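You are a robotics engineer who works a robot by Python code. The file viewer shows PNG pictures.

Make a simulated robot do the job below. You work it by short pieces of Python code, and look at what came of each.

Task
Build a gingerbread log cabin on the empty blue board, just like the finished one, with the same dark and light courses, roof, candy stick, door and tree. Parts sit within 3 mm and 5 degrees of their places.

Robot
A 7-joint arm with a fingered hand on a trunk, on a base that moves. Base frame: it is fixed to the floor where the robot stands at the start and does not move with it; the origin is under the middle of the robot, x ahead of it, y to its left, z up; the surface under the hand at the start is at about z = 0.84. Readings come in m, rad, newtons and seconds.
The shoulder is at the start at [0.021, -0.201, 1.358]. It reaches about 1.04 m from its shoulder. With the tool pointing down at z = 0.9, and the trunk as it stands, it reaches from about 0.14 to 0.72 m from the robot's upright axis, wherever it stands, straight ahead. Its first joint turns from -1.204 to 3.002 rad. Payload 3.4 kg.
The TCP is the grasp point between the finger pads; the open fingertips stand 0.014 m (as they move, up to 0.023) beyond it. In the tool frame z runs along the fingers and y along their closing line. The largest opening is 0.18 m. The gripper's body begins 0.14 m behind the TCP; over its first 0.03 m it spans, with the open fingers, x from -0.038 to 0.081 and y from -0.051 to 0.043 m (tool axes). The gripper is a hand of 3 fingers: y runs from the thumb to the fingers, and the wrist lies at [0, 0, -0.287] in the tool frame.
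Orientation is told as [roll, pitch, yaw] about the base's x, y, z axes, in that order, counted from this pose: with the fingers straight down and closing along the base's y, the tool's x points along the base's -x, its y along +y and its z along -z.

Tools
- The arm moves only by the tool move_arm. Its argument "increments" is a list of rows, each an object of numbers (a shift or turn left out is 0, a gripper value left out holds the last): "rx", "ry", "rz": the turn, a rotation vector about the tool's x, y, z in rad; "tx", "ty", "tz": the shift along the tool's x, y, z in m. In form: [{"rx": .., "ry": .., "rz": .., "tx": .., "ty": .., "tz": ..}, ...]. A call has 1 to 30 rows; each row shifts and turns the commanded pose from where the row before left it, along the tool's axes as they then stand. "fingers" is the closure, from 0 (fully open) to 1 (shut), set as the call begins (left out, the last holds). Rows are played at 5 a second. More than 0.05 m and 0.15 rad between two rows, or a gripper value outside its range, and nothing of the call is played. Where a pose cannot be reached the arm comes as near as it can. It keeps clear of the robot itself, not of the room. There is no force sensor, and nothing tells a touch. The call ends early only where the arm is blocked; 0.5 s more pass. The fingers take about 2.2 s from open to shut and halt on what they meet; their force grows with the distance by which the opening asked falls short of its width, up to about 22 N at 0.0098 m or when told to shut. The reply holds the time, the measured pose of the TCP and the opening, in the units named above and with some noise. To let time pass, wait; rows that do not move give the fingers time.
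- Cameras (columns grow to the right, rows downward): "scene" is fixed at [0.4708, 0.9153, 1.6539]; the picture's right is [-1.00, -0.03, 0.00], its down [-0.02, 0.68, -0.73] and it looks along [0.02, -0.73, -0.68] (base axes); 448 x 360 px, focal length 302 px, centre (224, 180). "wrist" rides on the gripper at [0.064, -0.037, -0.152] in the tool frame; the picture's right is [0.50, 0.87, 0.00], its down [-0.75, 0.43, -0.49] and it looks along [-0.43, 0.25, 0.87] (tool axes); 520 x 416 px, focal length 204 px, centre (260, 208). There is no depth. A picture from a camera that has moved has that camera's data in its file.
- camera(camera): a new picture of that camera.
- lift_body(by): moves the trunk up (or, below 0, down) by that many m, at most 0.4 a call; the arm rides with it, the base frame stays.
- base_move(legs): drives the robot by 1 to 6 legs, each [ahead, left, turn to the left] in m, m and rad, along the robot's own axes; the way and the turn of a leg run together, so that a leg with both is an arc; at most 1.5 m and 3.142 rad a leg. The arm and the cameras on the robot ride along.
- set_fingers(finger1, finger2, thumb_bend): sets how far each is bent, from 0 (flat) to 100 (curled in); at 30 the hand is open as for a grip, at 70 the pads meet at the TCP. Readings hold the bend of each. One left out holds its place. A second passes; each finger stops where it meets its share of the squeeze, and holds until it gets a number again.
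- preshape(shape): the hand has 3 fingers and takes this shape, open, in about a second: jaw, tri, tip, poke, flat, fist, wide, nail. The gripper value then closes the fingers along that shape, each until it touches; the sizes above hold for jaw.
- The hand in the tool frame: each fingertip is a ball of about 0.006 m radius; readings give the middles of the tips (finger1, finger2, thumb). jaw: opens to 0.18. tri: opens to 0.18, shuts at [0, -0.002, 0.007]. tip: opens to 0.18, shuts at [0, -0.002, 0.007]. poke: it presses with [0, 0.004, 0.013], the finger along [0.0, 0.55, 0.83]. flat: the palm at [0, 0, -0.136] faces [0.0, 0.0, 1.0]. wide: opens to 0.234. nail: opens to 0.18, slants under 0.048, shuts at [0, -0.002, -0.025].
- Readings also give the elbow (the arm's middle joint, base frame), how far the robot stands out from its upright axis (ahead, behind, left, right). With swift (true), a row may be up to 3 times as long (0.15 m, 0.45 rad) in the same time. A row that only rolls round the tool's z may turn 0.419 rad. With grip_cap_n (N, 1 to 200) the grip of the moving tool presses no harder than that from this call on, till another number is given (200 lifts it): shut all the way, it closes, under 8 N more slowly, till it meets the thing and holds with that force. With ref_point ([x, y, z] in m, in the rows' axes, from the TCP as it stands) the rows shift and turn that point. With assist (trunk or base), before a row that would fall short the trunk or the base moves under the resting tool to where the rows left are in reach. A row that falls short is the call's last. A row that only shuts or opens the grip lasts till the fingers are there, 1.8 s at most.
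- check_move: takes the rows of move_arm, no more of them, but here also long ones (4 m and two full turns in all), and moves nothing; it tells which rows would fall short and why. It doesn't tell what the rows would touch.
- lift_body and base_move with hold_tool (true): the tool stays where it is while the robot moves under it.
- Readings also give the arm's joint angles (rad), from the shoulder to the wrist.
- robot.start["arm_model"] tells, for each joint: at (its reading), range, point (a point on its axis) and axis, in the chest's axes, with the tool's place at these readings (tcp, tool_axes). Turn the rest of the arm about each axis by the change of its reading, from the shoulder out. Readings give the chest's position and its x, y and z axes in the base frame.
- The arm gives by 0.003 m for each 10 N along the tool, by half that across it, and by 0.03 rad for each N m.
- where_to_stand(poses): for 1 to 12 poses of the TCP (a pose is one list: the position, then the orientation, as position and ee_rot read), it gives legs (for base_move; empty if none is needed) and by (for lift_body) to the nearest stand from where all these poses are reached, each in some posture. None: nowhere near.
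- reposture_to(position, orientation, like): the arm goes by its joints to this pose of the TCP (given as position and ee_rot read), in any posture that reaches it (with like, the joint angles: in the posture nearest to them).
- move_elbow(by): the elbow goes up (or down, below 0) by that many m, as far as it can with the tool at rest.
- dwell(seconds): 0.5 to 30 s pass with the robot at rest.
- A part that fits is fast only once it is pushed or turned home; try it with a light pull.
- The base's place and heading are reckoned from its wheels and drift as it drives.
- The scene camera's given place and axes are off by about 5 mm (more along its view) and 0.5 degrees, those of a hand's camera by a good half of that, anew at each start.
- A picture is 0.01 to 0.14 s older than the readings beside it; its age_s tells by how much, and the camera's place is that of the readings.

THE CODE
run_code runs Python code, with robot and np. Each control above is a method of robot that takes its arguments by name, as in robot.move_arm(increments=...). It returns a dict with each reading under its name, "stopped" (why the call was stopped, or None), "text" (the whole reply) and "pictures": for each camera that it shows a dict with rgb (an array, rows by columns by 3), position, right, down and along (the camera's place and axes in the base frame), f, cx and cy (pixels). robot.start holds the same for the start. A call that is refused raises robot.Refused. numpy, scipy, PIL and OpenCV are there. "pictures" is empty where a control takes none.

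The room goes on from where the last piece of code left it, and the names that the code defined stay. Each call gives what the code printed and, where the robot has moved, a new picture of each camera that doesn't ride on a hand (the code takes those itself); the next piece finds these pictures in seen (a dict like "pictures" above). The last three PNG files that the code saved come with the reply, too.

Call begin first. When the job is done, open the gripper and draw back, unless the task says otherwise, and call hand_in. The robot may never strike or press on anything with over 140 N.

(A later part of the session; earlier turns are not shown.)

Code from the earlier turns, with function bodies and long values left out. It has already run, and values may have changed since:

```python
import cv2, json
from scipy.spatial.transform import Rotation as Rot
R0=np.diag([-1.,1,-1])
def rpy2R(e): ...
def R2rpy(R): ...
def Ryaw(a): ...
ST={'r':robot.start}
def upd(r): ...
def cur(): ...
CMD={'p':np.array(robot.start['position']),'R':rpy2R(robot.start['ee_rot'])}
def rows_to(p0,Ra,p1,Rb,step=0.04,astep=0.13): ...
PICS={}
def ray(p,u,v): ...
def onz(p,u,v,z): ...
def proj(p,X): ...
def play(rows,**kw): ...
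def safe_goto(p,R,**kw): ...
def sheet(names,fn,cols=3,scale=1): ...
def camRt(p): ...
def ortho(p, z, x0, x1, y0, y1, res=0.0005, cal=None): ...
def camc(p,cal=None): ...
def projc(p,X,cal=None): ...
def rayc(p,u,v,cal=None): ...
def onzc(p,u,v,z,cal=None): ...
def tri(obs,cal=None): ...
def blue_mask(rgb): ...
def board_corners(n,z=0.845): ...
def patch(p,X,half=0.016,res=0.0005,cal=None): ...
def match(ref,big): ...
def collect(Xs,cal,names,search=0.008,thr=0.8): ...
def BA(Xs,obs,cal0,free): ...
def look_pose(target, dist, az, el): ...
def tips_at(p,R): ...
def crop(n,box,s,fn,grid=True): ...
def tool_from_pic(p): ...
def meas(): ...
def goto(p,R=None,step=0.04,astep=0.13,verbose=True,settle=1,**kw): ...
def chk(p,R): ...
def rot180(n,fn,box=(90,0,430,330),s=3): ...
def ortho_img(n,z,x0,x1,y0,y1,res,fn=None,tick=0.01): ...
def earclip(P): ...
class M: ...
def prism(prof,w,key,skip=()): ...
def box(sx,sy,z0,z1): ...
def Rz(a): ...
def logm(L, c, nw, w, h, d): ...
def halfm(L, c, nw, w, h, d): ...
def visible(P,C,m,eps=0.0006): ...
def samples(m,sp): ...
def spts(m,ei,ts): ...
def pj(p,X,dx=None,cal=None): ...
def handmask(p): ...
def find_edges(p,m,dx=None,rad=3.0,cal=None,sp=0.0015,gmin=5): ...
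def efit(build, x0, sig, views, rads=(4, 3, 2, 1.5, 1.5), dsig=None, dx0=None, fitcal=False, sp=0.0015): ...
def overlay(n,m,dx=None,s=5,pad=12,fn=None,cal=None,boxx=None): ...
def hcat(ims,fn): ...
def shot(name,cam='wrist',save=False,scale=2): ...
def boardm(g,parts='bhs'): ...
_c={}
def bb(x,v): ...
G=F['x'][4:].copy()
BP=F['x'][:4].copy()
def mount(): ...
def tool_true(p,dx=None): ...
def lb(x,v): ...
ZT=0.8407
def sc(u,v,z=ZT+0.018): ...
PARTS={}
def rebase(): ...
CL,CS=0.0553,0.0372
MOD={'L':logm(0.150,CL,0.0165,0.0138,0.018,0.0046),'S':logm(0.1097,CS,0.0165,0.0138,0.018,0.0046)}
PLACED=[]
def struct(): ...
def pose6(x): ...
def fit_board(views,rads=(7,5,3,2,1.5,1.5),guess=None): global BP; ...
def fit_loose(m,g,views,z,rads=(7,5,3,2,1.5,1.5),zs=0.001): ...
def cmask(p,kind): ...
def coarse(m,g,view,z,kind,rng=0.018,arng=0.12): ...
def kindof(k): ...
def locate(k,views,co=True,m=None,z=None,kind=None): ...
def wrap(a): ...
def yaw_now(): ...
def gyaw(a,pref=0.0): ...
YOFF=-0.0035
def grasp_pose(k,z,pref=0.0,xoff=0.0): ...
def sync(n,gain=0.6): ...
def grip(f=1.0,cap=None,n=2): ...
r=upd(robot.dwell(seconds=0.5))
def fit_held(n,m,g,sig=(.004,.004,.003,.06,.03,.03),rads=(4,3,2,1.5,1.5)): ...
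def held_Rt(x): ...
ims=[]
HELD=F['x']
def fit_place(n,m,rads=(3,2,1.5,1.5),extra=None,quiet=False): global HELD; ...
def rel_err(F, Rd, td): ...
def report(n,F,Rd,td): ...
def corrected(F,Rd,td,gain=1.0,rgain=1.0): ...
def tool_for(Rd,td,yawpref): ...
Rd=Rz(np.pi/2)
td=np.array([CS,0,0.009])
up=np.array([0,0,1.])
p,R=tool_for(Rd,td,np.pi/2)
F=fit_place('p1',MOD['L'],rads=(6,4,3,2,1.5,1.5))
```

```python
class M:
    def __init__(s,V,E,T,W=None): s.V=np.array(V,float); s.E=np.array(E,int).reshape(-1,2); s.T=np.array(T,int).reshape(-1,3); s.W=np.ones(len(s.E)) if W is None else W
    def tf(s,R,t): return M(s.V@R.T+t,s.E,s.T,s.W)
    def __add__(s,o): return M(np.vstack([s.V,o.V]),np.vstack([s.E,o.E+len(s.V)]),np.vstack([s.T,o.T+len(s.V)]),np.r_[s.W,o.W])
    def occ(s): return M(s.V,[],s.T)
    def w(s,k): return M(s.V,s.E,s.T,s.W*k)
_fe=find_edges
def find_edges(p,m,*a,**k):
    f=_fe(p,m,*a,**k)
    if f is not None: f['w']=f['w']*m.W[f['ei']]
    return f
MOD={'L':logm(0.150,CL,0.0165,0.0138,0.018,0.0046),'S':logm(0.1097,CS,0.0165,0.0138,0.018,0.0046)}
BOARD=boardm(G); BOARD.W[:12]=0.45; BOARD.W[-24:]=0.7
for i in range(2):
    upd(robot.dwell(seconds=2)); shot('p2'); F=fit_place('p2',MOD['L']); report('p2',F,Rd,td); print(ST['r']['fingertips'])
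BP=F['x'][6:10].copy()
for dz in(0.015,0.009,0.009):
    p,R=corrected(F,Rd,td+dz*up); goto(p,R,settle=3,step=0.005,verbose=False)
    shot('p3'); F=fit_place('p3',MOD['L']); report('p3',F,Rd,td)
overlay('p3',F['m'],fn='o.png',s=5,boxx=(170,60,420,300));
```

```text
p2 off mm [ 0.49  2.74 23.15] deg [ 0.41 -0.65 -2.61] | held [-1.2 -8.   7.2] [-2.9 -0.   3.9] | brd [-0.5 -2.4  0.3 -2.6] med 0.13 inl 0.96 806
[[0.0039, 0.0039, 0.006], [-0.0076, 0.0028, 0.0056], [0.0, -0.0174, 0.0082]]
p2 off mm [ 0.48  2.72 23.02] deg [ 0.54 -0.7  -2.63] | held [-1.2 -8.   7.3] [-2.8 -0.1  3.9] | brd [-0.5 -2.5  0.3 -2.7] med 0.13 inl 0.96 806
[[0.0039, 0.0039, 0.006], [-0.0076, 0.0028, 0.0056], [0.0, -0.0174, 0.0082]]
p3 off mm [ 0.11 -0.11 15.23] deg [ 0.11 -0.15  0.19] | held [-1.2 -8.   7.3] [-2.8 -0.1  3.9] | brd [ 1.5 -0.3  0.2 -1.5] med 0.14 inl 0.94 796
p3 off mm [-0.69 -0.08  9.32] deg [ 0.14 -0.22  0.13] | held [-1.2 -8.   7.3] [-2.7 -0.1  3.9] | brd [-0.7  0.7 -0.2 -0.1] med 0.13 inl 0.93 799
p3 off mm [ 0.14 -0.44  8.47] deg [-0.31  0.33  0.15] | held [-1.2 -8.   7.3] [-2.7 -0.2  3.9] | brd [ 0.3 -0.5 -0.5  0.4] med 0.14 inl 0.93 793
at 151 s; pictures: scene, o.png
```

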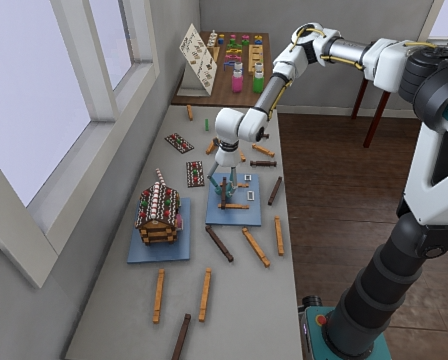

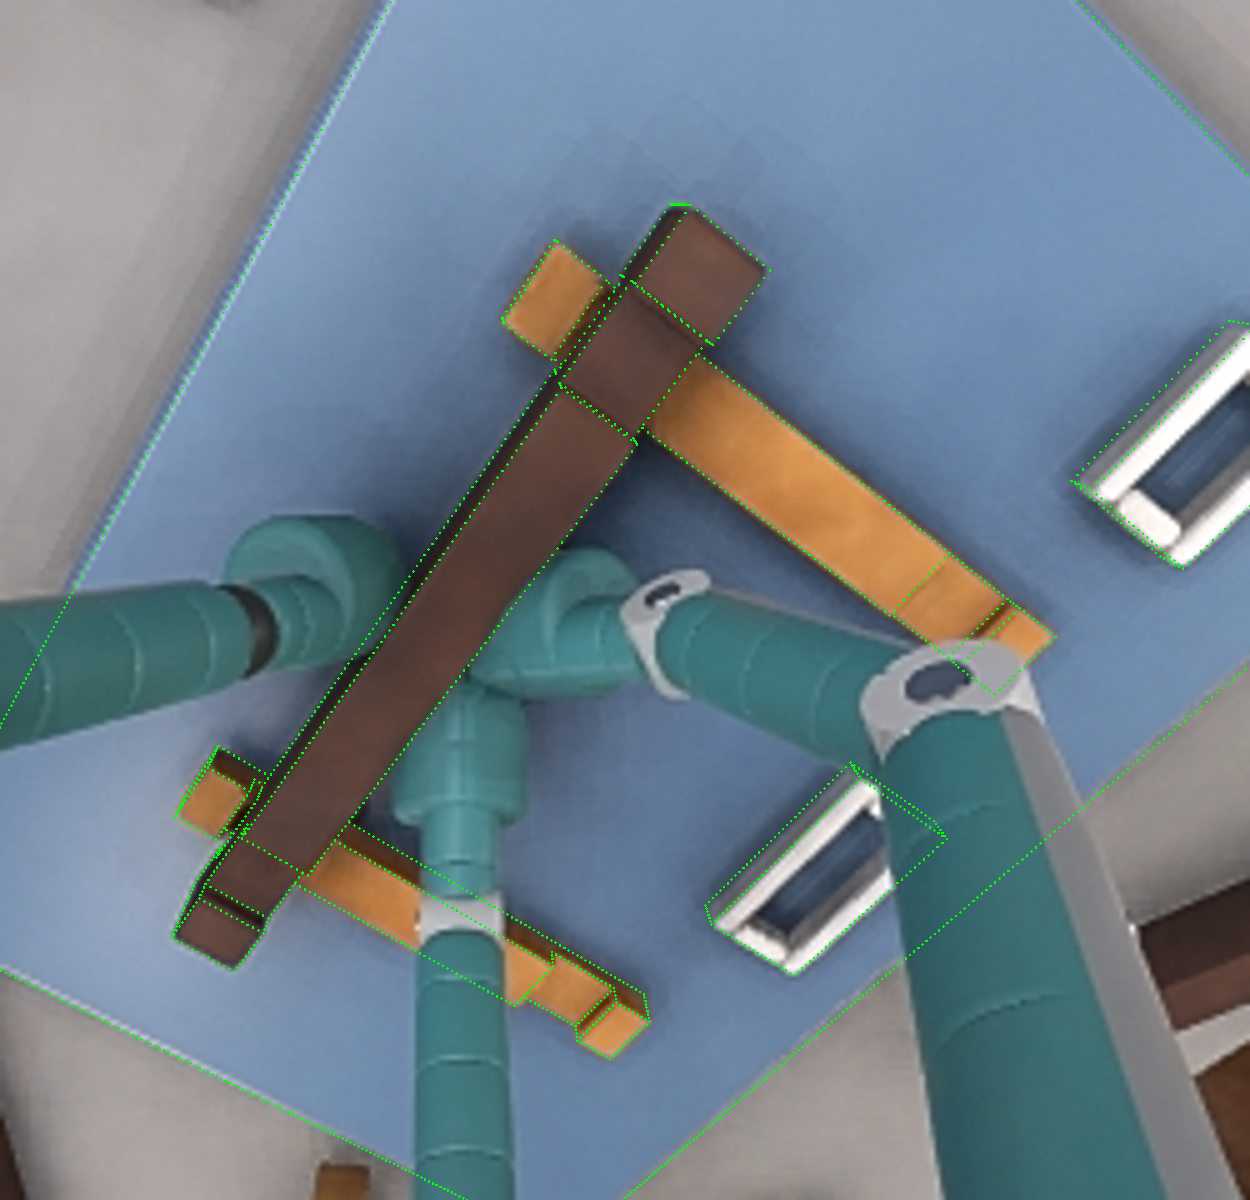

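```python
for dz in(0.0055,0.003,0.0006):
    p,R=corrected(F,Rd,td+dz*up,rgain=0.5); goto(p,R,settle=3,step=0.003,verbose=False)
    shot('p3'); F=fit_place('p3',MOD['L']); e,er=report('p3',F,Rd,td)
    if e[2]>dz+0.0015: break
overlay('p3',F['m'],fn='o.png',s=5,boxx=(170,60,420,300));
```

```text
p3 off mm [0.05 0.29 6.07] deg [-0.26 -0.09 -0.41] | held [-1.2 -8.   7.3] [-2.7 -0.2  4. ] | brd [ 0.5 -0.3  0.2 -0.8] med 0.14 inl 0.92 804
p3 off mm [-0.    0.35  3.05] deg [0.14 0.12 0.04] | held [-1.2 -8.   7.3] [-2.8 -0.1  3.9] | brd [ 0.6  0.  -0.4 -1.1] med 0.15 inl 0.92 808
p3 off mm [-0.09  0.02  0.43] deg [ 0.41  0.13 -0.04] | held [-1.2 -8.   7.4] [-2.8 -0.4  4. ] | brd [0.  0.8 0.4 0.9] med 0.13 inl 0.9 810
at 154 s; pictures: scene, o.png
```

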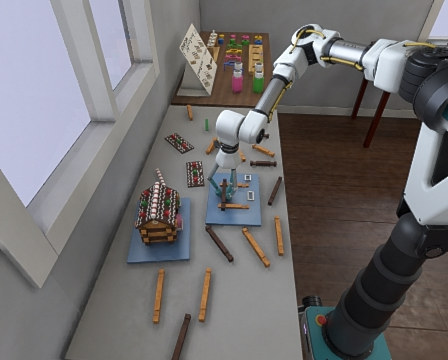

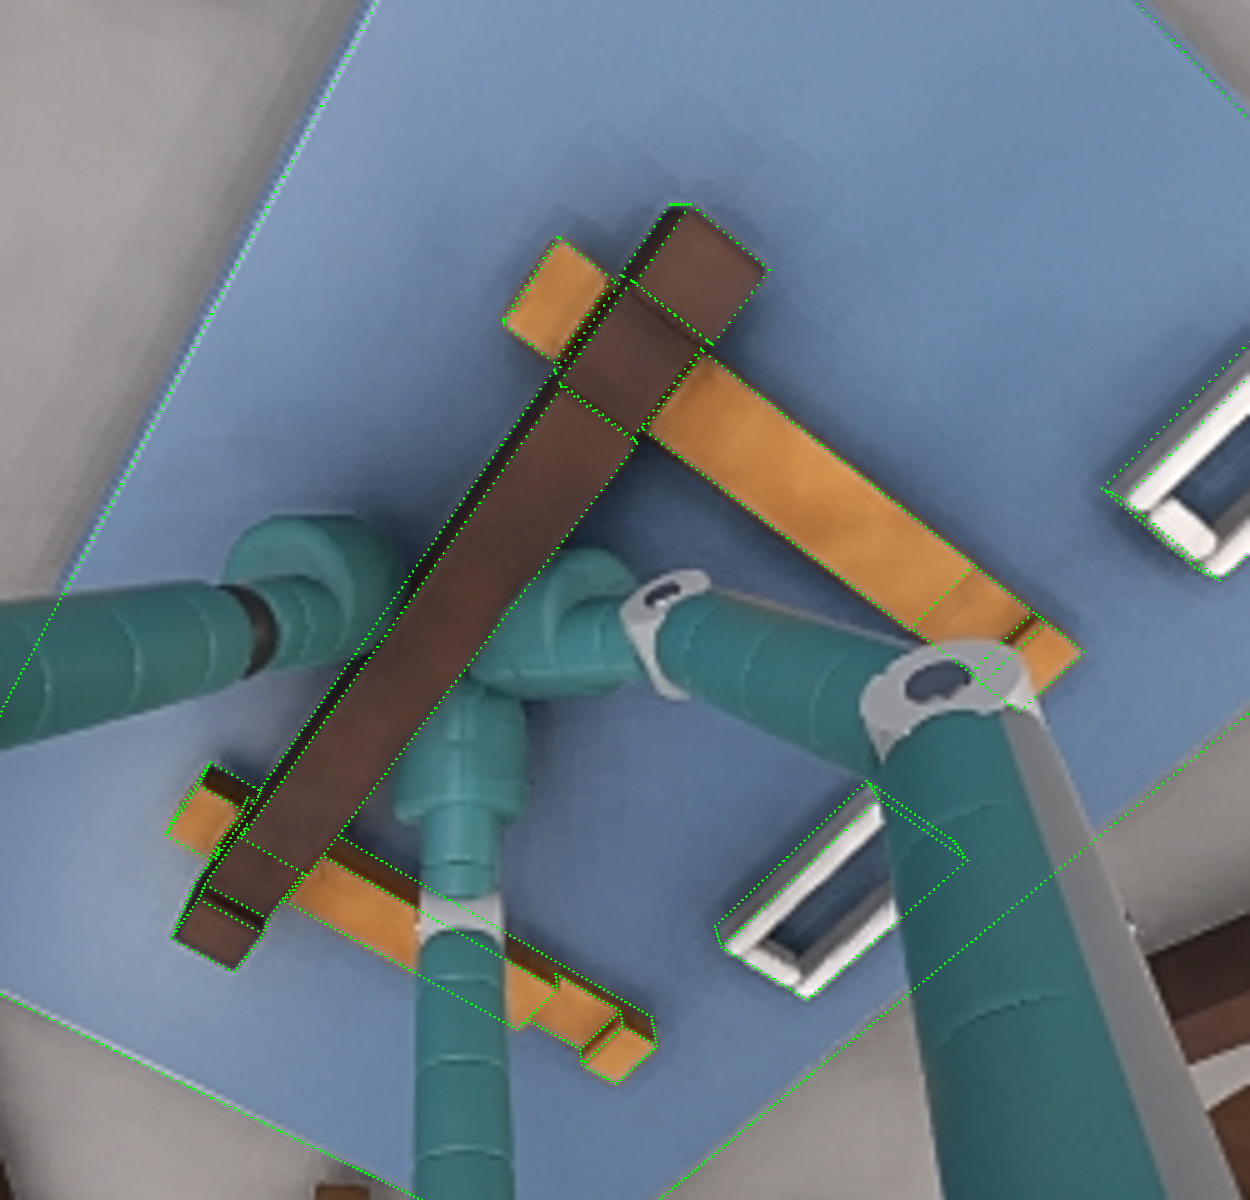

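```python
def fit_placed(views,m,Rd,td,others=None,rads=(3,2,1.5,1.5),show=None):
    S=struct() if others is None else others
    def b(x,v):
        Rb,tb=pose6(x[6:]); return (S+m.tf(Rot.from_rotvec(x[3:6]).as_matrix()@Rd,td+x[:3])).tf(Rb,tb)
    F=efit(b,np.r_[np.zeros(6),BP,0,0],[.002,.002,.002,.03,.03,.03]+[.004,.004,.001,.01,.002,.002],views,rads=rads,dsig=(0.0006,0.001))
    x=F['x']; F['m']=b(x,0); F['R']=Rot.from_rotvec(x[3:6]).as_matrix()@Rd; F['t']=td+x[:3]
    print(views,'placed off mm',(x[:3]*1000).round(2),'deg',np.degrees(x[3:6]).round(2),'| brd',((x[6:10]-BP)*1000).round(1),'med',round(F['med'],2),'inl',round(F['inl'],2),F['n'])
    return F
r=grip(0.83,n=3); print(r['fingertips'],r['width'])
shot('r0'); F=fit_placed(['r0'],MOD['L'],Rd,td)
goto(CMD['p']+0.03*up,step=0.008,settle=2); shot('r1'); F=fit_placed(['r1'],MOD['L'],Rd,td)
goto(CMD['p']+[-0.03,0,0.02],Ryaw(0),settle=3,fingers=0.6); shot('r2'); F=fit_placed(['r2'],MOD['L'],Rd,td)
F=fit_placed(['r0','r1','r2'],MOD['L'],Rd,td)
overlay('r2',F['m'],F['dx'][2],fn='o.png',s=4);
```

```text
[[0.0181, 0.0111, 0.0073], [-0.0196, 0.0106, 0.0068], [-0.0003, -0.0223, 0.0067]] 0.0302
['r0'] placed off mm [ 0.45 -0.18  0.29] deg [ 0.54  0.08 -0.04] | brd [0.1 0.7 0.3 0.6] med 0.14 inl 0.89 863
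at [0.4942 0.1402 0.901 ] err mm [-0.  -0.9  0.3] rot err [ 0.16  0.08 -0.01] w 0.0302
['r1'] placed off mm [ 0.5  -0.17  0.07] deg [ 0.68  0.16 -0.07] | brd [-0.2  1.  -0.2  0.3] med 0.14 inl 0.95 871
at [0.4635 0.1403 0.9206] err mm [-0.7 -0.8 -0.1] rot err [ 0.06 -0.17  0.  ] w 0.0706
['r2'] placed off mm [ 1.01  0.13 -0.07] deg [0.28 0.26 0.12] | brd [-0.1  0.6 -0.3  1.1] med 0.09 inl 0.95 764
['r0', 'r1', 'r2'] placed off mm [ 0.57 -0.2   0.71] deg [0.17 0.15 0.01] | brd [-0.1  0.8 -0.1  0.6] med 0.12 inl 0.93 2500
at 161 s; pictures: scene, o.png
```

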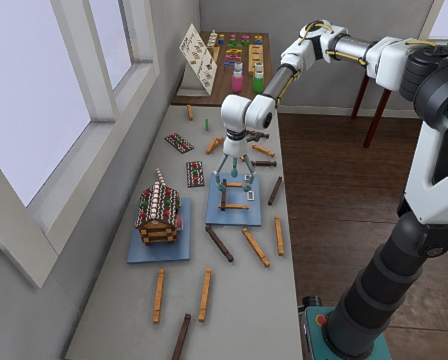

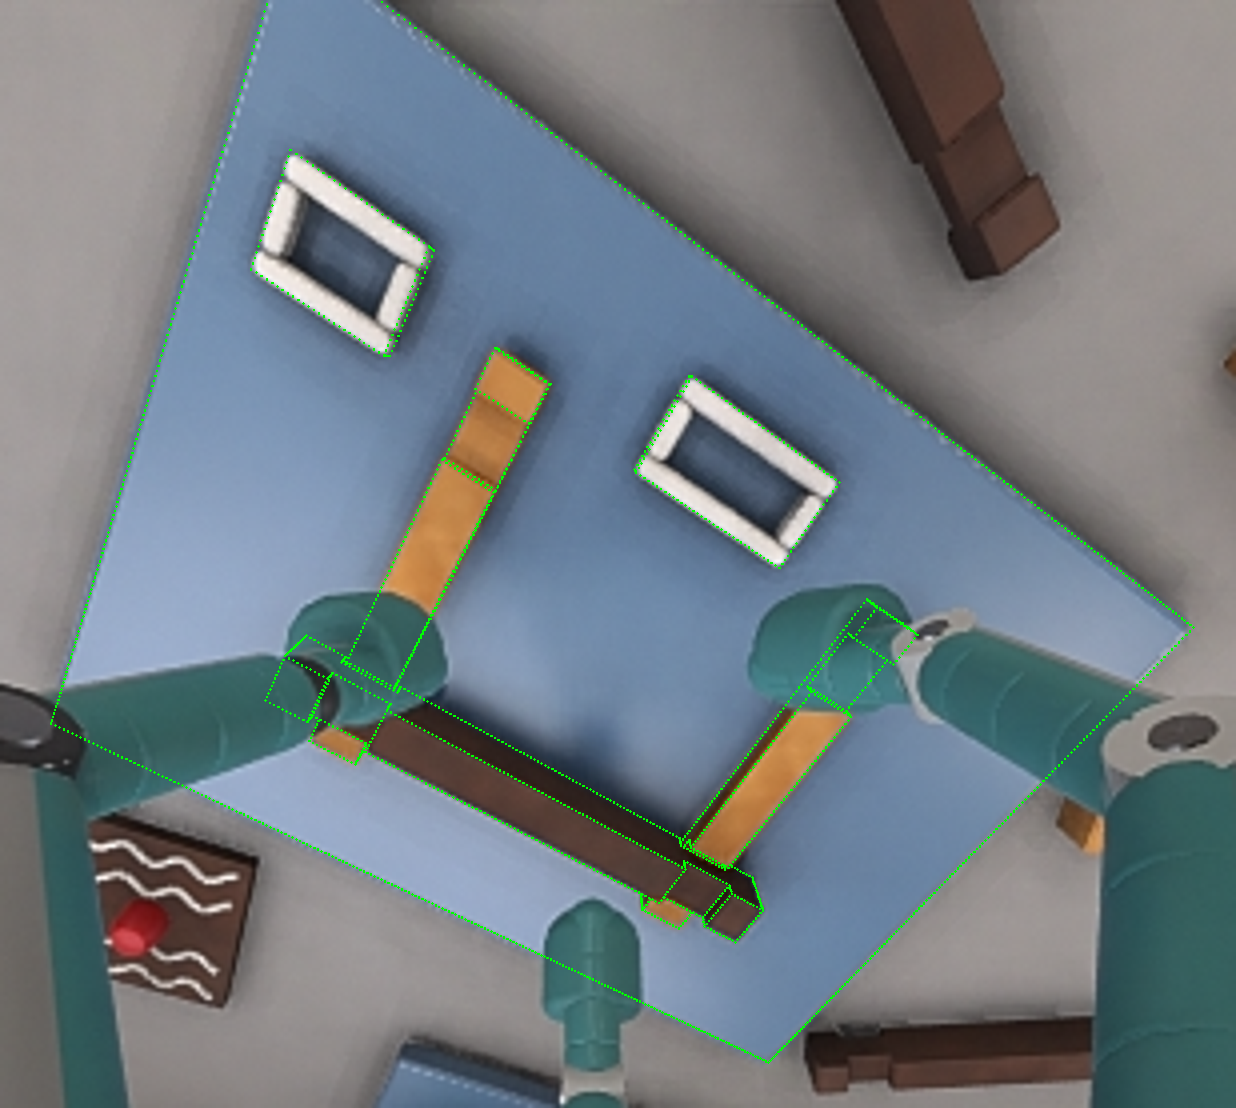

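```python
def commit(name,m,F,Rd,td):
    # keep it level and at its nominal height; keep x, y, yaw as seen
    yw=Rot.from_matrix(F['R']@Rd.T).as_rotvec()[2]
    PLACED.append((name,m,Rz(yw)@Rd,np.r_[F['t'][:2],td[2]]))
    global BP
    BP=F['x'][6:10].copy()
commit('LD3',MOD['L'],F,Rd,td)
YOFF=-0.006
def travel(p,R,zc,**kw):
    # up to the clear height, across, and not yet down
    if CMD['p'][2]<zc-0.002: goto(np.r_[CMD['p'][:2],zc],verbose=False,settle=0)
    q=np.r_[p[:2],max(zc,p[2])]
    a0,a1=yaw_now(),R2rpy(R)[2]
    t=chk(q,R)
    if not t.startswith('every row'): raise RuntimeError(t)
    if abs(a1-a0)>2.6:
        Rm=Ryaw((a0+a1)/2); goto((CMD['p']+q)/2,Rm,verbose=False,settle=0,**kw)
    return goto(q,R,verbose=False,**kw)
def pick(k,zg=0.0175,pref=0.0,zc=0.98,cap=10,fopen=0.76,lift=0.06):
    global HELD
    m=MOD[k[0]]
    p,R=grasp_pose(k,0.925,pref); pref=R2rpy(R)[2]
    travel(p,R,zc,fingers=0.6)
    t=chk(np.r_[p[:2],ZT+zg],R)
    if not t.startswith('every row'): raise RuntimeError(t)
    goto(p,R,settle=3,verbose=False); shot('g'); sync('g',0.9); F=locate(k,['g'])
    assert F['inl']>0.8
    p,R=grasp_pose(k,0.88,pref); goto(p,R,settle=3,fingers=fopen,verbose=False,step=0.02)
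    shot('g2'); sync('g2',0.7); F=locate(k,['g2'],co=False); assert F['inl']>0.8
    p,R=grasp_pose(k,ZT+zg,pref); goto(p,R,step=0.01,settle=2,verbose=False)
    shot('g3'); F=fit_held('g3',m,[0,YOFF,zg-0.009,0,0,0])
    r=grip(1.0,cap); r=upd(robot.dwell(seconds=0.5))
    goto(CMD['p']+0.02*up,step=0.007,settle=0,verbose=False); r=goto(CMD['p']+(lift-0.02)*up,step=0.02,settle=3,verbose=False)
    shot('g5'); F=fit_held('g5',m,[0,-0.007,zg-0.01,0,0,0],rads=(6,4,3,2,1.5,1.5)); HELD=F['x'].copy(); print(r['width'],r['fingertips'])
    overlay('g5',F['m'],pad=25,s=3,fn='held.png')
    assert F['inl']>0.75 and r['width']>0.008
pick('LD4',zg=0.0205,pref=1.5)
```

```text
LD4 [0.5962 0.6539 0.8499 1.3922] shift [ 0.9 -4.8  2.6] med 0.07 inl 0.93 288
LD4 [0.5958 0.6537 0.8507 1.39  ] shift [-0.4 -0.2 -2.2] med 0.08 inl 0.94 294
g3 held [-0.26 -5.12 10.42] [ 0.21 -0.36  0.11] sd [0.11 0.12 0.58] [0.42 0.51 0.12] med 0.07 inl 0.92 293
g5 held [ 0.45 -7.18  9.62] [-1.34 -0.73 -1.04] sd [0.1  0.11 0.56] [0.46 0.5  0.11] med 0.08 inl 0.92 262
0.0165 [[0.0071, 0.0041, 0.0048], [-0.0052, 0.004, 0.0061], [0.0, -0.0168, 0.0069]]
at 174 s; pictures: scene, held.png
```

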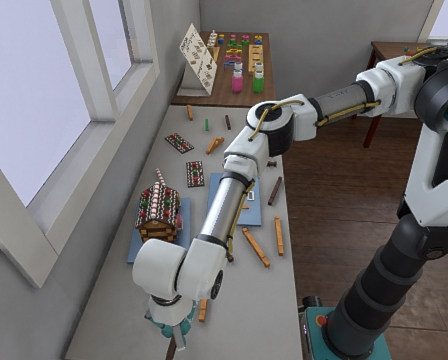

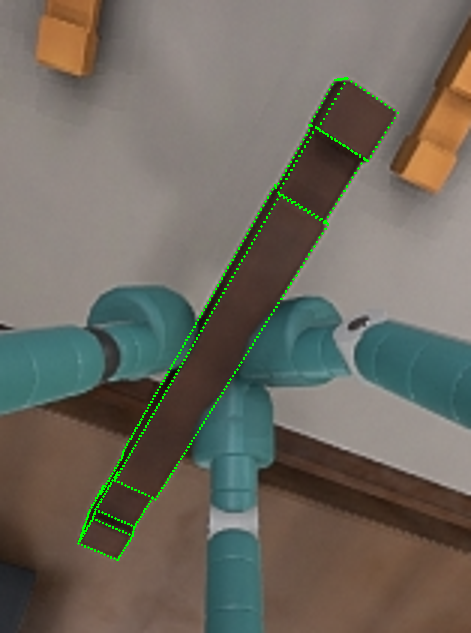

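```python
def hover(m,Rd,td,yawpref,zc=0.98,h=0.028):
    global BP
    p,R=tool_for(Rd,td,yawpref)
    travel(p,R,max(zc,p[2]+0.06),settle=2)
    shot('p0'); sync('p0',0.9); F=fit_place('p0',m,rads=(7,5,3,2,1.5,1.5)); report('p0',F,Rd,td)
    if F['inl']<0.75: overlay('p0',F['m'],fn='o.png',s=3); raise RuntimeError('poor fit')
    BP=F['x'][6:10].copy()
    p,R=corrected(F,Rd,td+h*up); goto(p,R,settle=3,step=0.02,verbose=False)
    shot('p1'); sync('p1'); F=fit_place('p1',m,rads=(4,3,2,1.5,1.5)); report('p1',F,Rd,td)
    if F['inl']<0.75: overlay('p1',F['m'],fn='o.png',s=3); raise RuntimeError('poor fit')
    BP=F['x'][6:10].copy()
    return F
def lower(F,m,Rd,td,dzs=(0.012,0.0065,0.003,0.0005),tol=0.0007,atol=0.5,comp=0.0004):
    ty=(F['Rb'].T@F['Rt'][:,1])*[1,1,0]; tde=td+comp*ty
    for dz in dzs:
        for it in range(4):
            p,R=corrected(F,Rd,tde+dz*up,rgain=0.7,gain=1.0 if it==0 else 0.7); goto(p,R,settle=3,step=0.004,verbose=False)
            shot('p3'); F=fit_place('p3',m); e,er=report('dz%.1f'%(dz*1000),F,Rd,tde)
            if F['inl']<0.72: overlay('p3',F['m'],fn='o.png',s=4); raise RuntimeError('poor fit')
            if e[2]>dz+0.0018 and dz<0.006: overlay('p3',F['m'],fn='o.png',s=4); print('HELD UP'); F['ok']=False; return F
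            if dz>0.01 or dz<0.005 or (abs(e[:2]).max()<tol and abs(np.degrees(er[2]))<atol): break
    overlay('p3',F['m'],fn='o.png',s=4,boxx=(150,50,440,320)); F['ok']=True
    return F
Rd=Rz(np.pi/2); td=np.array([-CS,0,0.009])
F=hover(MOD['L'],Rd,td,np.pi/2,zc=1.0)
F=lower(F,MOD['L'],Rd,td,dzs=(0.012,0.0065,0.0035,0.002))
```

```text
p0 off mm [ -0.49  -0.23 124.25] deg [-0.41  0.57  0.12] | held [ 0.6 -7.5  9.1] [-1.9 -0.4 -1.2] | brd [-0.2 -0.   0.3 -0.5] med 0.09 inl 0.94 912
p1 off mm [ 0.02 -0.02 28.23] deg [0.12 0.04 0.11] | held [ 0.5 -7.5  9.1] [-2.  -0.3 -1.3] | brd [ 1.3  0.7 -1.  -0.2] med 0.1 inl 0.92 856
dz12.0 off mm [ 0.33  0.18 13.13] deg [0.25 0.01 0.15] | held [ 0.5 -7.5  9.2] [-2.  -0.4 -1.3] | brd [ 0.2 -1.   0.6  0.7] med 0.11 inl 0.91 866
dz6.5 off mm [ 0.29 -0.05  6.06] deg [0.23 0.13 0.13] | held [ 0.5 -7.5  9.2] [-2.1 -0.4 -1.3] | brd [-0.5 -1.4  0.7  1.2] med 0.11 inl 0.91 875
dz3.5 off mm [-0.55 -0.35  4.17] deg [ 0.38  0.15 -0.08] | held [ 0.5 -7.6  8.9] [-2.1 -1.  -1. ] | brd [-0.3 -1.8  0.3  0.3] med 0.11 inl 0.92 874
dz2.0 off mm [-0.29  0.35  2.85] deg [-0.18  0.4   0.02] | held [ 0.7 -7.6  9. ] [-2.3 -0.4 -1.2] | brd [-0.1 -0.4  0.4  0.7] med 0.1 inl 0.91 874
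at 186 s; pictures: scene, o.png
```

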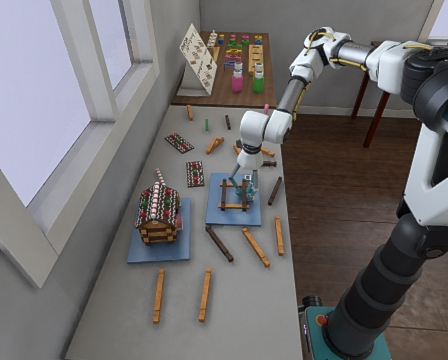

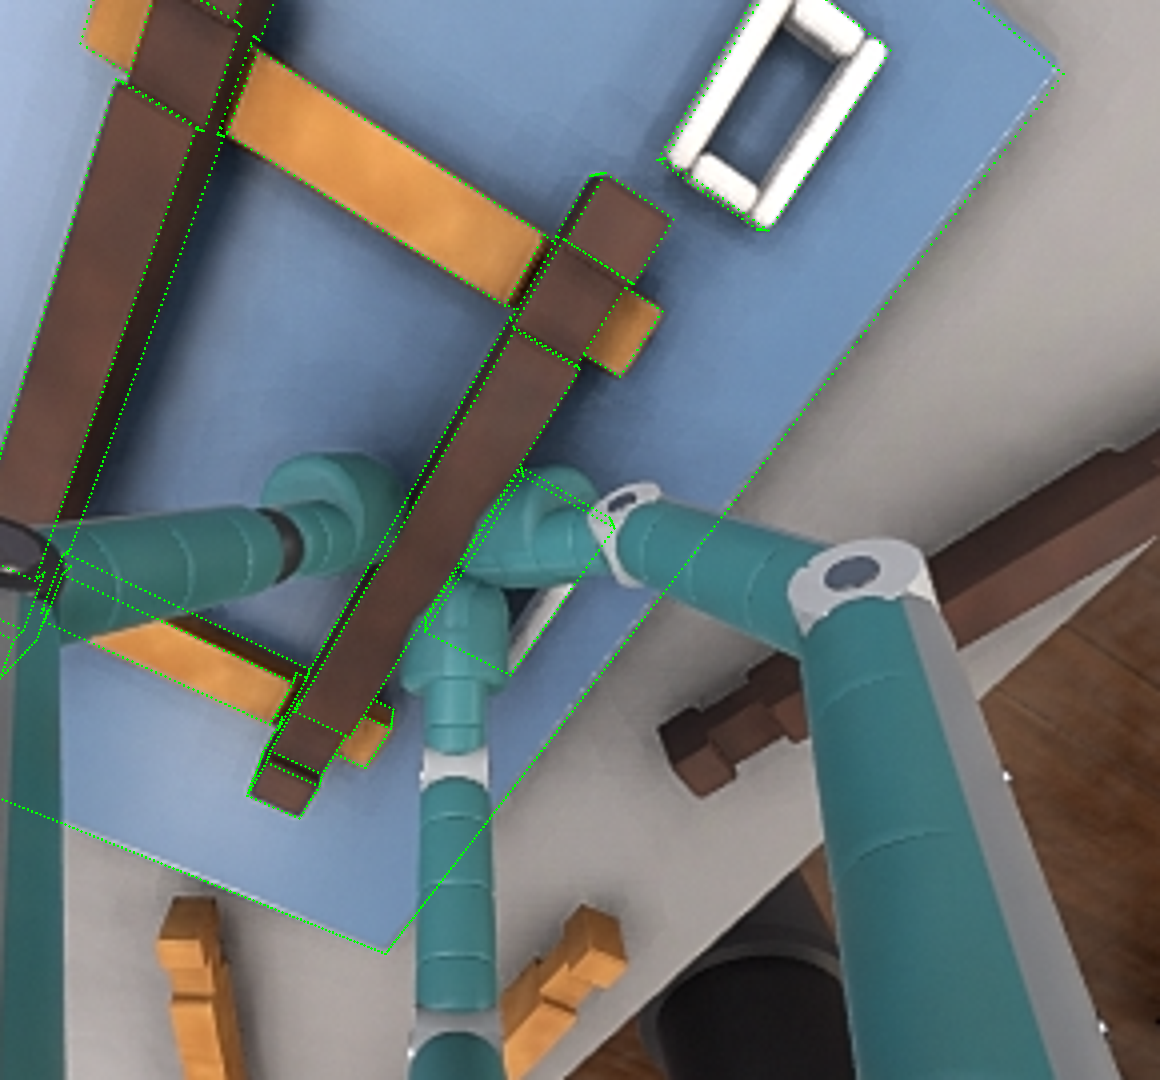

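```python
def release(name,m,Rd,td,f=0.84,look=True,yaw2=None):
    r=grip(f,n=3); shot('r0')
    goto(CMD['p']+0.024*up,step=0.008,settle=0,verbose=False); goto(CMD['p']+0.016*up,settle=3,verbose=False); shot('r1')
    F=fit_placed(['r1'],m,Rd,td); vs_=['r1']
    if look:
        y0=yaw_now(); y2=(0.0 if abs(y0)>0.8 else np.pi/2) if yaw2 is None else yaw2
        goto(np.r_[BP[:2],CMD['p'][2]+0.01],Ryaw(y2),settle=3,fingers=0.6,verbose=False); shot('r2'); sync('r2')
        fit_placed(['r2'],m,Rd,td); vs_=['r1','r2']; F=fit_placed(vs_,m,Rd,td)
    overlay(vs_[-1],F['m'],F['dx'][-1],fn='o.png',s=3)
    x=F['x']
    if abs(x[:2]).max()<0.0018 and abs(x[2])<0.0015 and np.degrees(abs(x[3:6]).max())<2.5: commit(name,m,F,Rd,td); print('OK',name)
    else: print('CHECK',name)
    return F
F=release('LD4',MOD['L'],Rd,td)
```

```text
['r1'] placed off mm [-0.63  0.01  0.65] deg [ 0.23  0.05 -0.07] | brd [-0.9  0.2  0.3  0.9] med 0.12 inl 0.91 970
['r2'] placed off mm [-0.44  0.54  1.03] deg [-0.86 -1.64 -0.11] | brd [-0.4 -1.9  0.2 -0.7] med 0.14 inl 0.93 907
['r1', 'r2'] placed off mm [-0.62  0.14  0.64] deg [ 0.05 -0.23 -0.01] | brd [-0.6 -0.8  0.3  0.2] med 0.13 inl 0.92 1884
OK LD4
at 193 s; pictures: scene, o.png
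```

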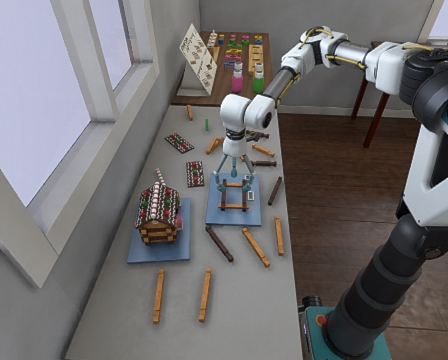

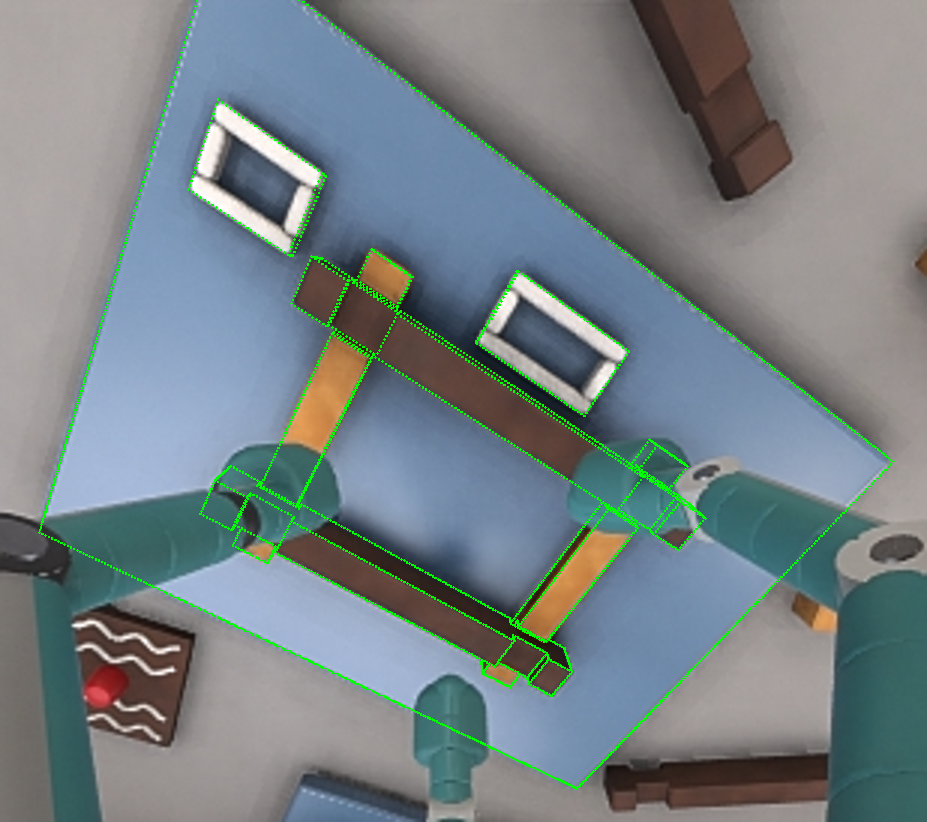

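```python
for i,(n,m,R,t) in enumerate(PLACED): t[2]=0.0095
def seat(kind,side,level):
    # level 0,1,2..: long logs even, short logs odd ; the two logs below are PLACED[2*level-2:2*level]
    z=0.0095+0.009*level; c=CL if kind=='S' else CS
    P=[]
    for n,m,R,t in PLACED[2*level-2:2*level]:
        ax=1 if kind=='S' else 0
        P.append(max([t+R@[c,0,0],t-R@[c,0,0]],key=lambda q:side*q[ax]))
    ax2=0 if kind=='S' else 1
    P.sort(key=lambda q:q[ax2]); mid=(P[0]+P[1])/2; d=P[1]-P[0]
    nom=np.array([0,side*CL]) if kind=='S' else np.array([side*CS,0]); ynom=0 if kind=='S' else np.pi/2
    xy=mid[:2]+np.clip(nom-mid[:2],-0.0002,0.0002); yw=np.arctan2(d[1],d[0]); yw=ynom+0.6*(yw-ynom)
    print('seat off',((xy-nom)*1000).round(2),'yaw',np.degrees(yw-ynom).round(2),'span err',round((np.linalg.norm(d)-2*(CS if kind=='S' else CL))*1000,2))
    return Rz(yw),np.r_[xy,z]
PARTS['SD1']=np.array([0.3435,-0.055,-0.013]); PARTS['SL2']=np.array([0.338,-0.146,-0.658])
for k in['SD2','SD3','SD4','SL1','LD1']: PARTS[k]=PARTS[k]+[0.004,-0.003,0]
pick('SD1',zg=0.0185,pref=0)
Rd,td=seat('S',1,1)
F=hover(MOD['S'],Rd,td,0.0)
F=lower(F,MOD['S'],Rd,td,comp=0.0002)
```

```text
SD1 [ 0.3444 -0.0535  0.8501 -0.0143] shift [ 0.9  1.5 -1.3] med 0.05 inl 0.89 281
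SD1 [ 0.3442 -0.0545  0.8502 -0.0141] shift [-0.2 -1.1  0.3] med 0.05 inl 0.94 289
g3 held [ 1.16 -6.31  9.29] [-0.21 -0.43  0.07] sd [0.12 0.11 0.52] [0.41 0.56 0.14] med 0.06 inl 0.93 290
g5 held [-0.06 -5.4   7.12] [-2.64  0.57  1.36] sd [0.14 0.13 0.56] [0.51 0.57 0.14] med 0.12 inl 0.86 233
0.0183 [[0.0044, 0.0051, 0.005], [-0.0058, 0.0056, 0.0051], [-0.0009, -0.015, 0.0064]]
seat off [0. 0.] yaw -0.15 span err 1.17
p0 off mm [ -1.07   0.06 100.87] deg [ 0.59 -0.55  0.81] | held [ 0.1 -6.1  7. ] [-3.1  0.2  0.4] | brd [ 0.1 -1.  -1.1  1. ] med 0.11 inl 0.89 1217
p1 off mm [ 0.05 -0.46 27.32] deg [-0.22 -1.03 -0.3 ] | held [ 0.2 -6.1  7.7] [-3.  -0.7  1.1] | brd [-0.4  0.1  1.1 -0.3] med 0.12 inl 0.89 1120
dz12.0 off mm [ 0.19  0.27 10.63] deg [-0.5   0.01 -0.73] | held [ 0.1 -6.2  8.1] [-2.7 -0.8  1.6] | brd [ 0.  -0.1 -0.1 -0.1] med 0.11 inl 0.9 1100
dz6.5 off mm [-0.21  0.54  6.06] deg [ 0.11 -0.12 -0.12] | held [-0.  -6.1  8.5] [-2.6 -0.9  1.6] | brd [-0.2 -0.5  0.7  0. ] med 0.12 inl 0.92 1103
dz3.0 off mm [0.07 0.45 2.73] deg [-0.01  0.26 -0.26] | held [ 0.  -6.1  8.7] [-2.7 -0.4  1.8] | brd [ 0.8 -0.1 -0.1 -2.8] med 0.14 inl 0.89 1102
dz0.5 off mm [-0.38 -0.53  1.7 ] deg [ 0.47 -0.68  0.43] | held [ 0.2 -6.3  8.5] [-3.4 -1.   1.2] | brd [-0.3 -0.7  0.5 -3.8] med 0.17 inl 0.88 1080
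at 214 s; pictures: scene, held.png, o.png
```

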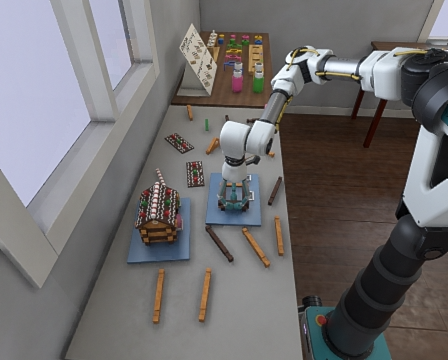

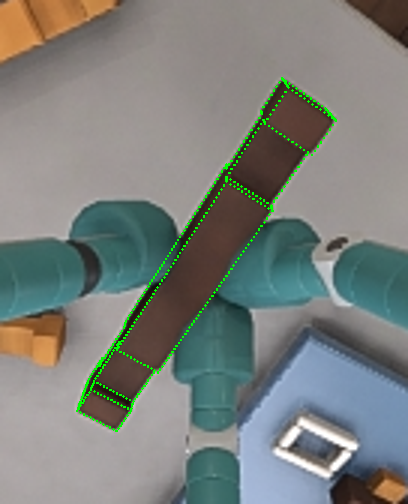

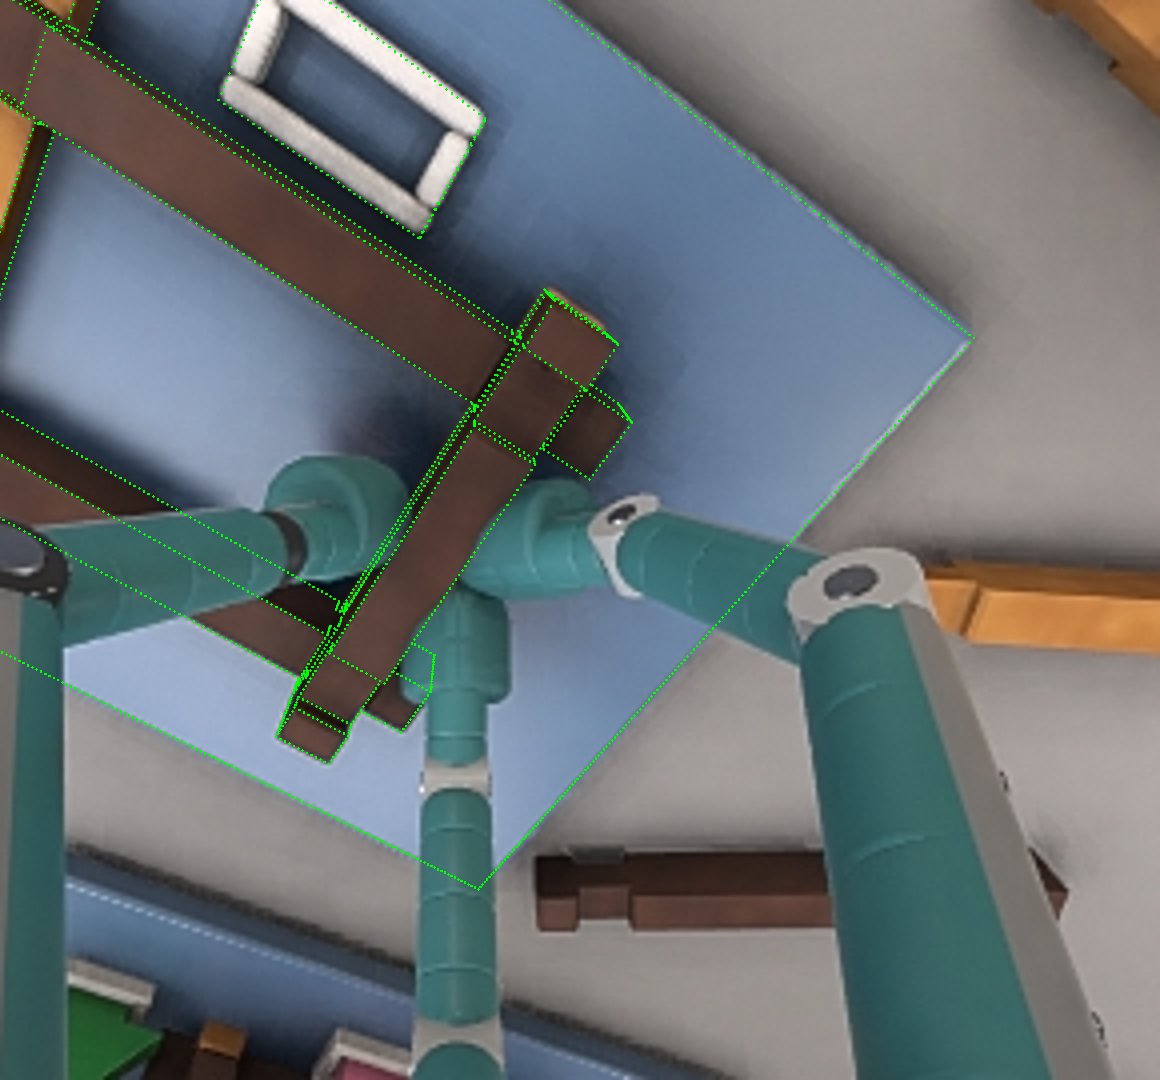

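```python
goto(CMD['p']-0.0005*up,settle=3,verbose=False); shot('p3'); F=fit_place('p3',MOD['S']); report('p3',F,Rd,td)
F=release('SD1',MOD['S'],Rd,td)
def refit_all(views,idx,rads=(2,1.5,1.5),apply=False,show=None):
    global BP
    fixed=BOARD
    for i,(n,m,R,t) in enumerate(PLACED):
        if i not in idx: fixed=fixed+m.tf(R,t)
    c={}
    def b(x,v):
        k=x.tobytes()
        if c.get('k')!=k:
            S=fixed
            for j,i in enumerate(idx):
                n,m,R,t=PLACED[i]; y=x[4+6*j:10+6*j]; S=S+m.tf(Rot.from_rotvec(y[3:]).as_matrix()@R,t+y[:3])
            c['k']=k; c['m']=S.tf(Rz(x[3]),x[:3])
        return c['m']
    F=efit(b,np.r_[BP,np.zeros(6*len(idx))],[.003,.003,.001,.01]+[.001,.001,.001,.015,.015,.015]*len(idx),views,rads=rads,dsig=(0.0006,0.001))
    x=F['x']; F['m']=b(x,0); print('board',((x[:4]-BP)*1000).round(1),'med',round(F['med'],2),'inl',round(F['inl'],2))
    for j,i in enumerate(idx):
        n,m,R,t=PLACED[i]; y=x[4+6*j:10+6*j]; Rn=Rot.from_rotvec(y[3:]).as_matrix()@R
        print(' ',n,'at',((t+y[:3])*1000).round(2),'chg',(y[:3]*1000).round(2),'deg',np.degrees(y[3:]).round(2),'yaw',np.degrees(np.arctan2(Rn[1,0],Rn[0,0])).round(2))
        if apply: PLACED[i]=(n,m,Rz(y[5])@R,t+np.r_[y[:2],0])
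    if apply: BP=x[:4].copy()
    return F
F=refit_all(['r1','r2'],list(range(len(PLACED))))
```

```text
p3 off mm [-0.49 -0.51  1.31] deg [ 0.91 -1.14  0.48] | held [ 0.2 -6.3  8.3] [-3.9 -1.4  1.2] | brd [-0.4 -0.6  0.6 -4. ] med 0.18 inl 0.88 1083
['r1'] placed off mm [-0.38 -0.89  1.53] deg [ 0.12 -0.73  0.29] | brd [ 1.2  1.  -0.2 -4.7] med 0.16 inl 0.89 1161
['r2'] placed off mm [ 1.04 -0.82  0.92] deg [0.57 1.1  0.72] | brd [-0.3  1.   0.1 -0.2] med 0.12 inl 0.92 1048
['r1', 'r2'] placed off mm [ 0.01 -0.84  1.01] deg [ 0.37 -0.4   0.13] | brd [ 0.5  1.  -0.1 -2.6] med 0.16 inl 0.9 2209
OK SD1
board [-0.2  0.1  0.3  2.2] med 0.11 inl 0.91
  LD3 at [37.7  -0.75  9.6 ] chg [-0.07 -0.55  0.1 ] deg [ 0.28  0.01 -0.02] yaw 89.99
  LD4 at [-37.29  -0.65   9.64] chg [ 0.53 -0.79  0.14] deg [ 0.33  0.22 -0.33] yaw 89.66
  SD1 at [ 0.41 54.26 19.41] chg [ 0.4  -0.21  0.91] deg [ 0.3  -0.24 -0.1 ] yaw -0.13
at 223 s; pictures: scene, o.png
```

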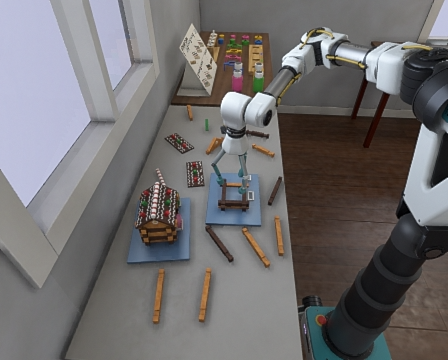

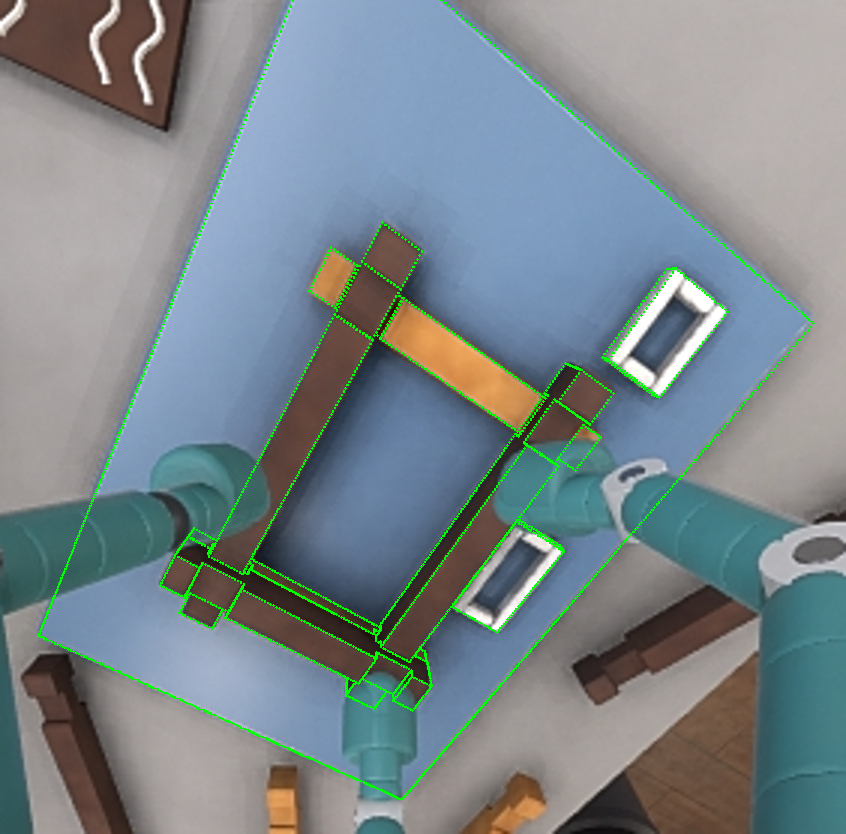

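```python
def cabin_logs(z0,pitch,n=7):
    m=None
    for lv in range(n):
        for s_ in(-1,1):
            q=MOD['L'].tf(Rz(np.pi/2),[s_*CS,0,z0+pitch*lv]) if lv%2==0 else MOD['S'].tf(np.eye(3),[0,s_*CL,z0+pitch*lv])
            m=q if m is None else m+q
    return m
def roofs(xc,zc,a,Lr,Wr,T):
    m=None
    for s_ in(-1,1):
        q=box(Wr,Lr,-T/2,T/2).tf(Rot.from_rotvec([0,s_*a,0]).as_matrix(),[s_*xc,0,zc]); m=q if m is None else m+q
    return m
for nm,obs in dict(eaveR=[('m1',None)],).items(): pass
def rp(n,x,y,box=(150,90,370,320),s=5): return (n,box[2]-x/s-0.5,box[3]-y/s-0.5)
pts=dict(eave_r=[rp('m0',365,608),rp('m1',583,593),rp('m2',805,497)],eave_l=[rp('m0',260,330),rp('m1',131,400),rp('m2',177,527)],top_r=[rp('m0',588,425),rp('m1',708,343),rp('m2',768,275)],
  bc=[rp('m0',312,1085),rp('m1',683,1080),rp('m2',988,848)],bc2=[rp('m0',195,492),rp('m1',10,640),rp('m2',6,925)],bc3=[rp('m0',963,838),rp('m1',945,625)],
  lip=[rp('m1',518,592),rp('m2',757,515)],win=[rp('m0',580,495),('c5',197.5,305)],candy=[rp('m0',593,388),rp('m1',707,312),rp('m2',755,250)])
T_={k:tri(v) for k,v in pts.items()}
for k,v in T_.items(): print(k,v)
d=T_['bc2'][0]-T_['bc'][0]; yw=np.arctan2(d[1],d[0])-np.pi/2
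FB=np.r_[T_['bc'][0]+Rz(yw)@[0.0947,0.1284,0],yw]; print(FB)
for k,v in T_.items(): print(k,(Rz(yw).T@(v[0]-FB[:3])*1000).round(1))
```

```text
eave_r (array([0.6528, 0.2144, 0.946 ]), [0.5744584310119033, 1.258123535718524, 0.5987249715931895])
eave_l (array([0.6359, 0.3633, 0.9463]), [0.1841182692898747, 0.5509057346553887, 0.48016086455168416])
top_r (array([0.7057, 0.2202, 0.9827]), [1.065607758164015, 1.8928468402024583, 0.9197984812830224])
bc (array([0.6223, 0.1568, 0.8526]), [0.6984053117292224, 1.5346856144415368, 0.8288470581923972])
bc2 (array([0.5948, 0.4135, 0.8535]), [0.4662615325469156, 0.48259089461837756, 1.1124387223560526])
bc3 (array([0.8098, 0.1778, 0.8519]), [0.011000428154417256, 0.009100960604616046])
lip (array([0.6457, 0.227 , 0.9449]), [0.47561956102154607, 0.4332618442778432])
win (array([0.7091, 0.2333, 0.954 ]), [0.40530985325830055, 0.26175413629497746])
candy (array([0.7081, 0.2236, 0.9888]), [0.39450472281872645, 1.2120006784691066, 0.9017683241062155])
[0.7028 0.2946 0.8526 0.1069]
eave_r [-58.2 -74.5  93.4]
eave_l [-59.2  75.4  93.7]
top_r [ -5.1 -74.3 130.1]
bc [ -94.7 -128.4    0. ]
bc2 [-94.7 129.7   0.9]
bc3 [  94.  -127.6   -0.7]
lip [-63.9 -61.1  92.4]
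win [ -0.3 -61.7 101.4]
candy [ -2.3 -71.1 136.2]
at 223 s; pictures: none, as the robot has not moved
```

```python
def fb(x,v):
    k=x.tobytes()
    if _c.get('k')!=k:
        _c['k']=k; _c['m']=(BOARD+cabin_logs(x[4],x[5])+roofs(*x[6:12])).tf(Rz(x[3]),x[:3])
    return _c['m']
fv=['m0','m1','m2']
for pitch in(0.009,0.0097,0.0104):
    F=efit(fb,np.r_[FB[:2],0.854,FB[3],0.0095,pitch,0.030,0.109,0.6,0.15,0.065,0.006],[.002,.002,.002,.01,.001,.0005,.003,.003,.05,.003,.003,.002],fv,rads=(3,2,1.5,1.5),dsig=(0.001,0.003))
    print(F['x'],F['med'],F['inl'])
    if pitch==0.0097: FF=F
hcat([overlay(v,fb(FF['x'],v),FF['dx'][i],s=6,boxx=(195,120,350,300)) for i,v in enumerate(fv[:2])],'o.png');
```

```text
[0.7019 0.2955 0.8549 0.1074 0.0108 0.0096 0.03   0.1069 0.6137 0.1506 0.0655 0.0063] 0.23505804983767642 0.824692279000373
[0.7018 0.2953 0.8548 0.107  0.0103 0.0099 0.0301 0.107  0.6129 0.1504 0.0655 0.0063] 0.2349071615924816 0.8029251828239264
[0.7018 0.2953 0.8549 0.1068 0.0102 0.0099 0.0301 0.1068 0.614  0.1505 0.0655 0.0063] 0.23938810267381935 0.7933745087029759
at 223 s; pictures: o.png
```

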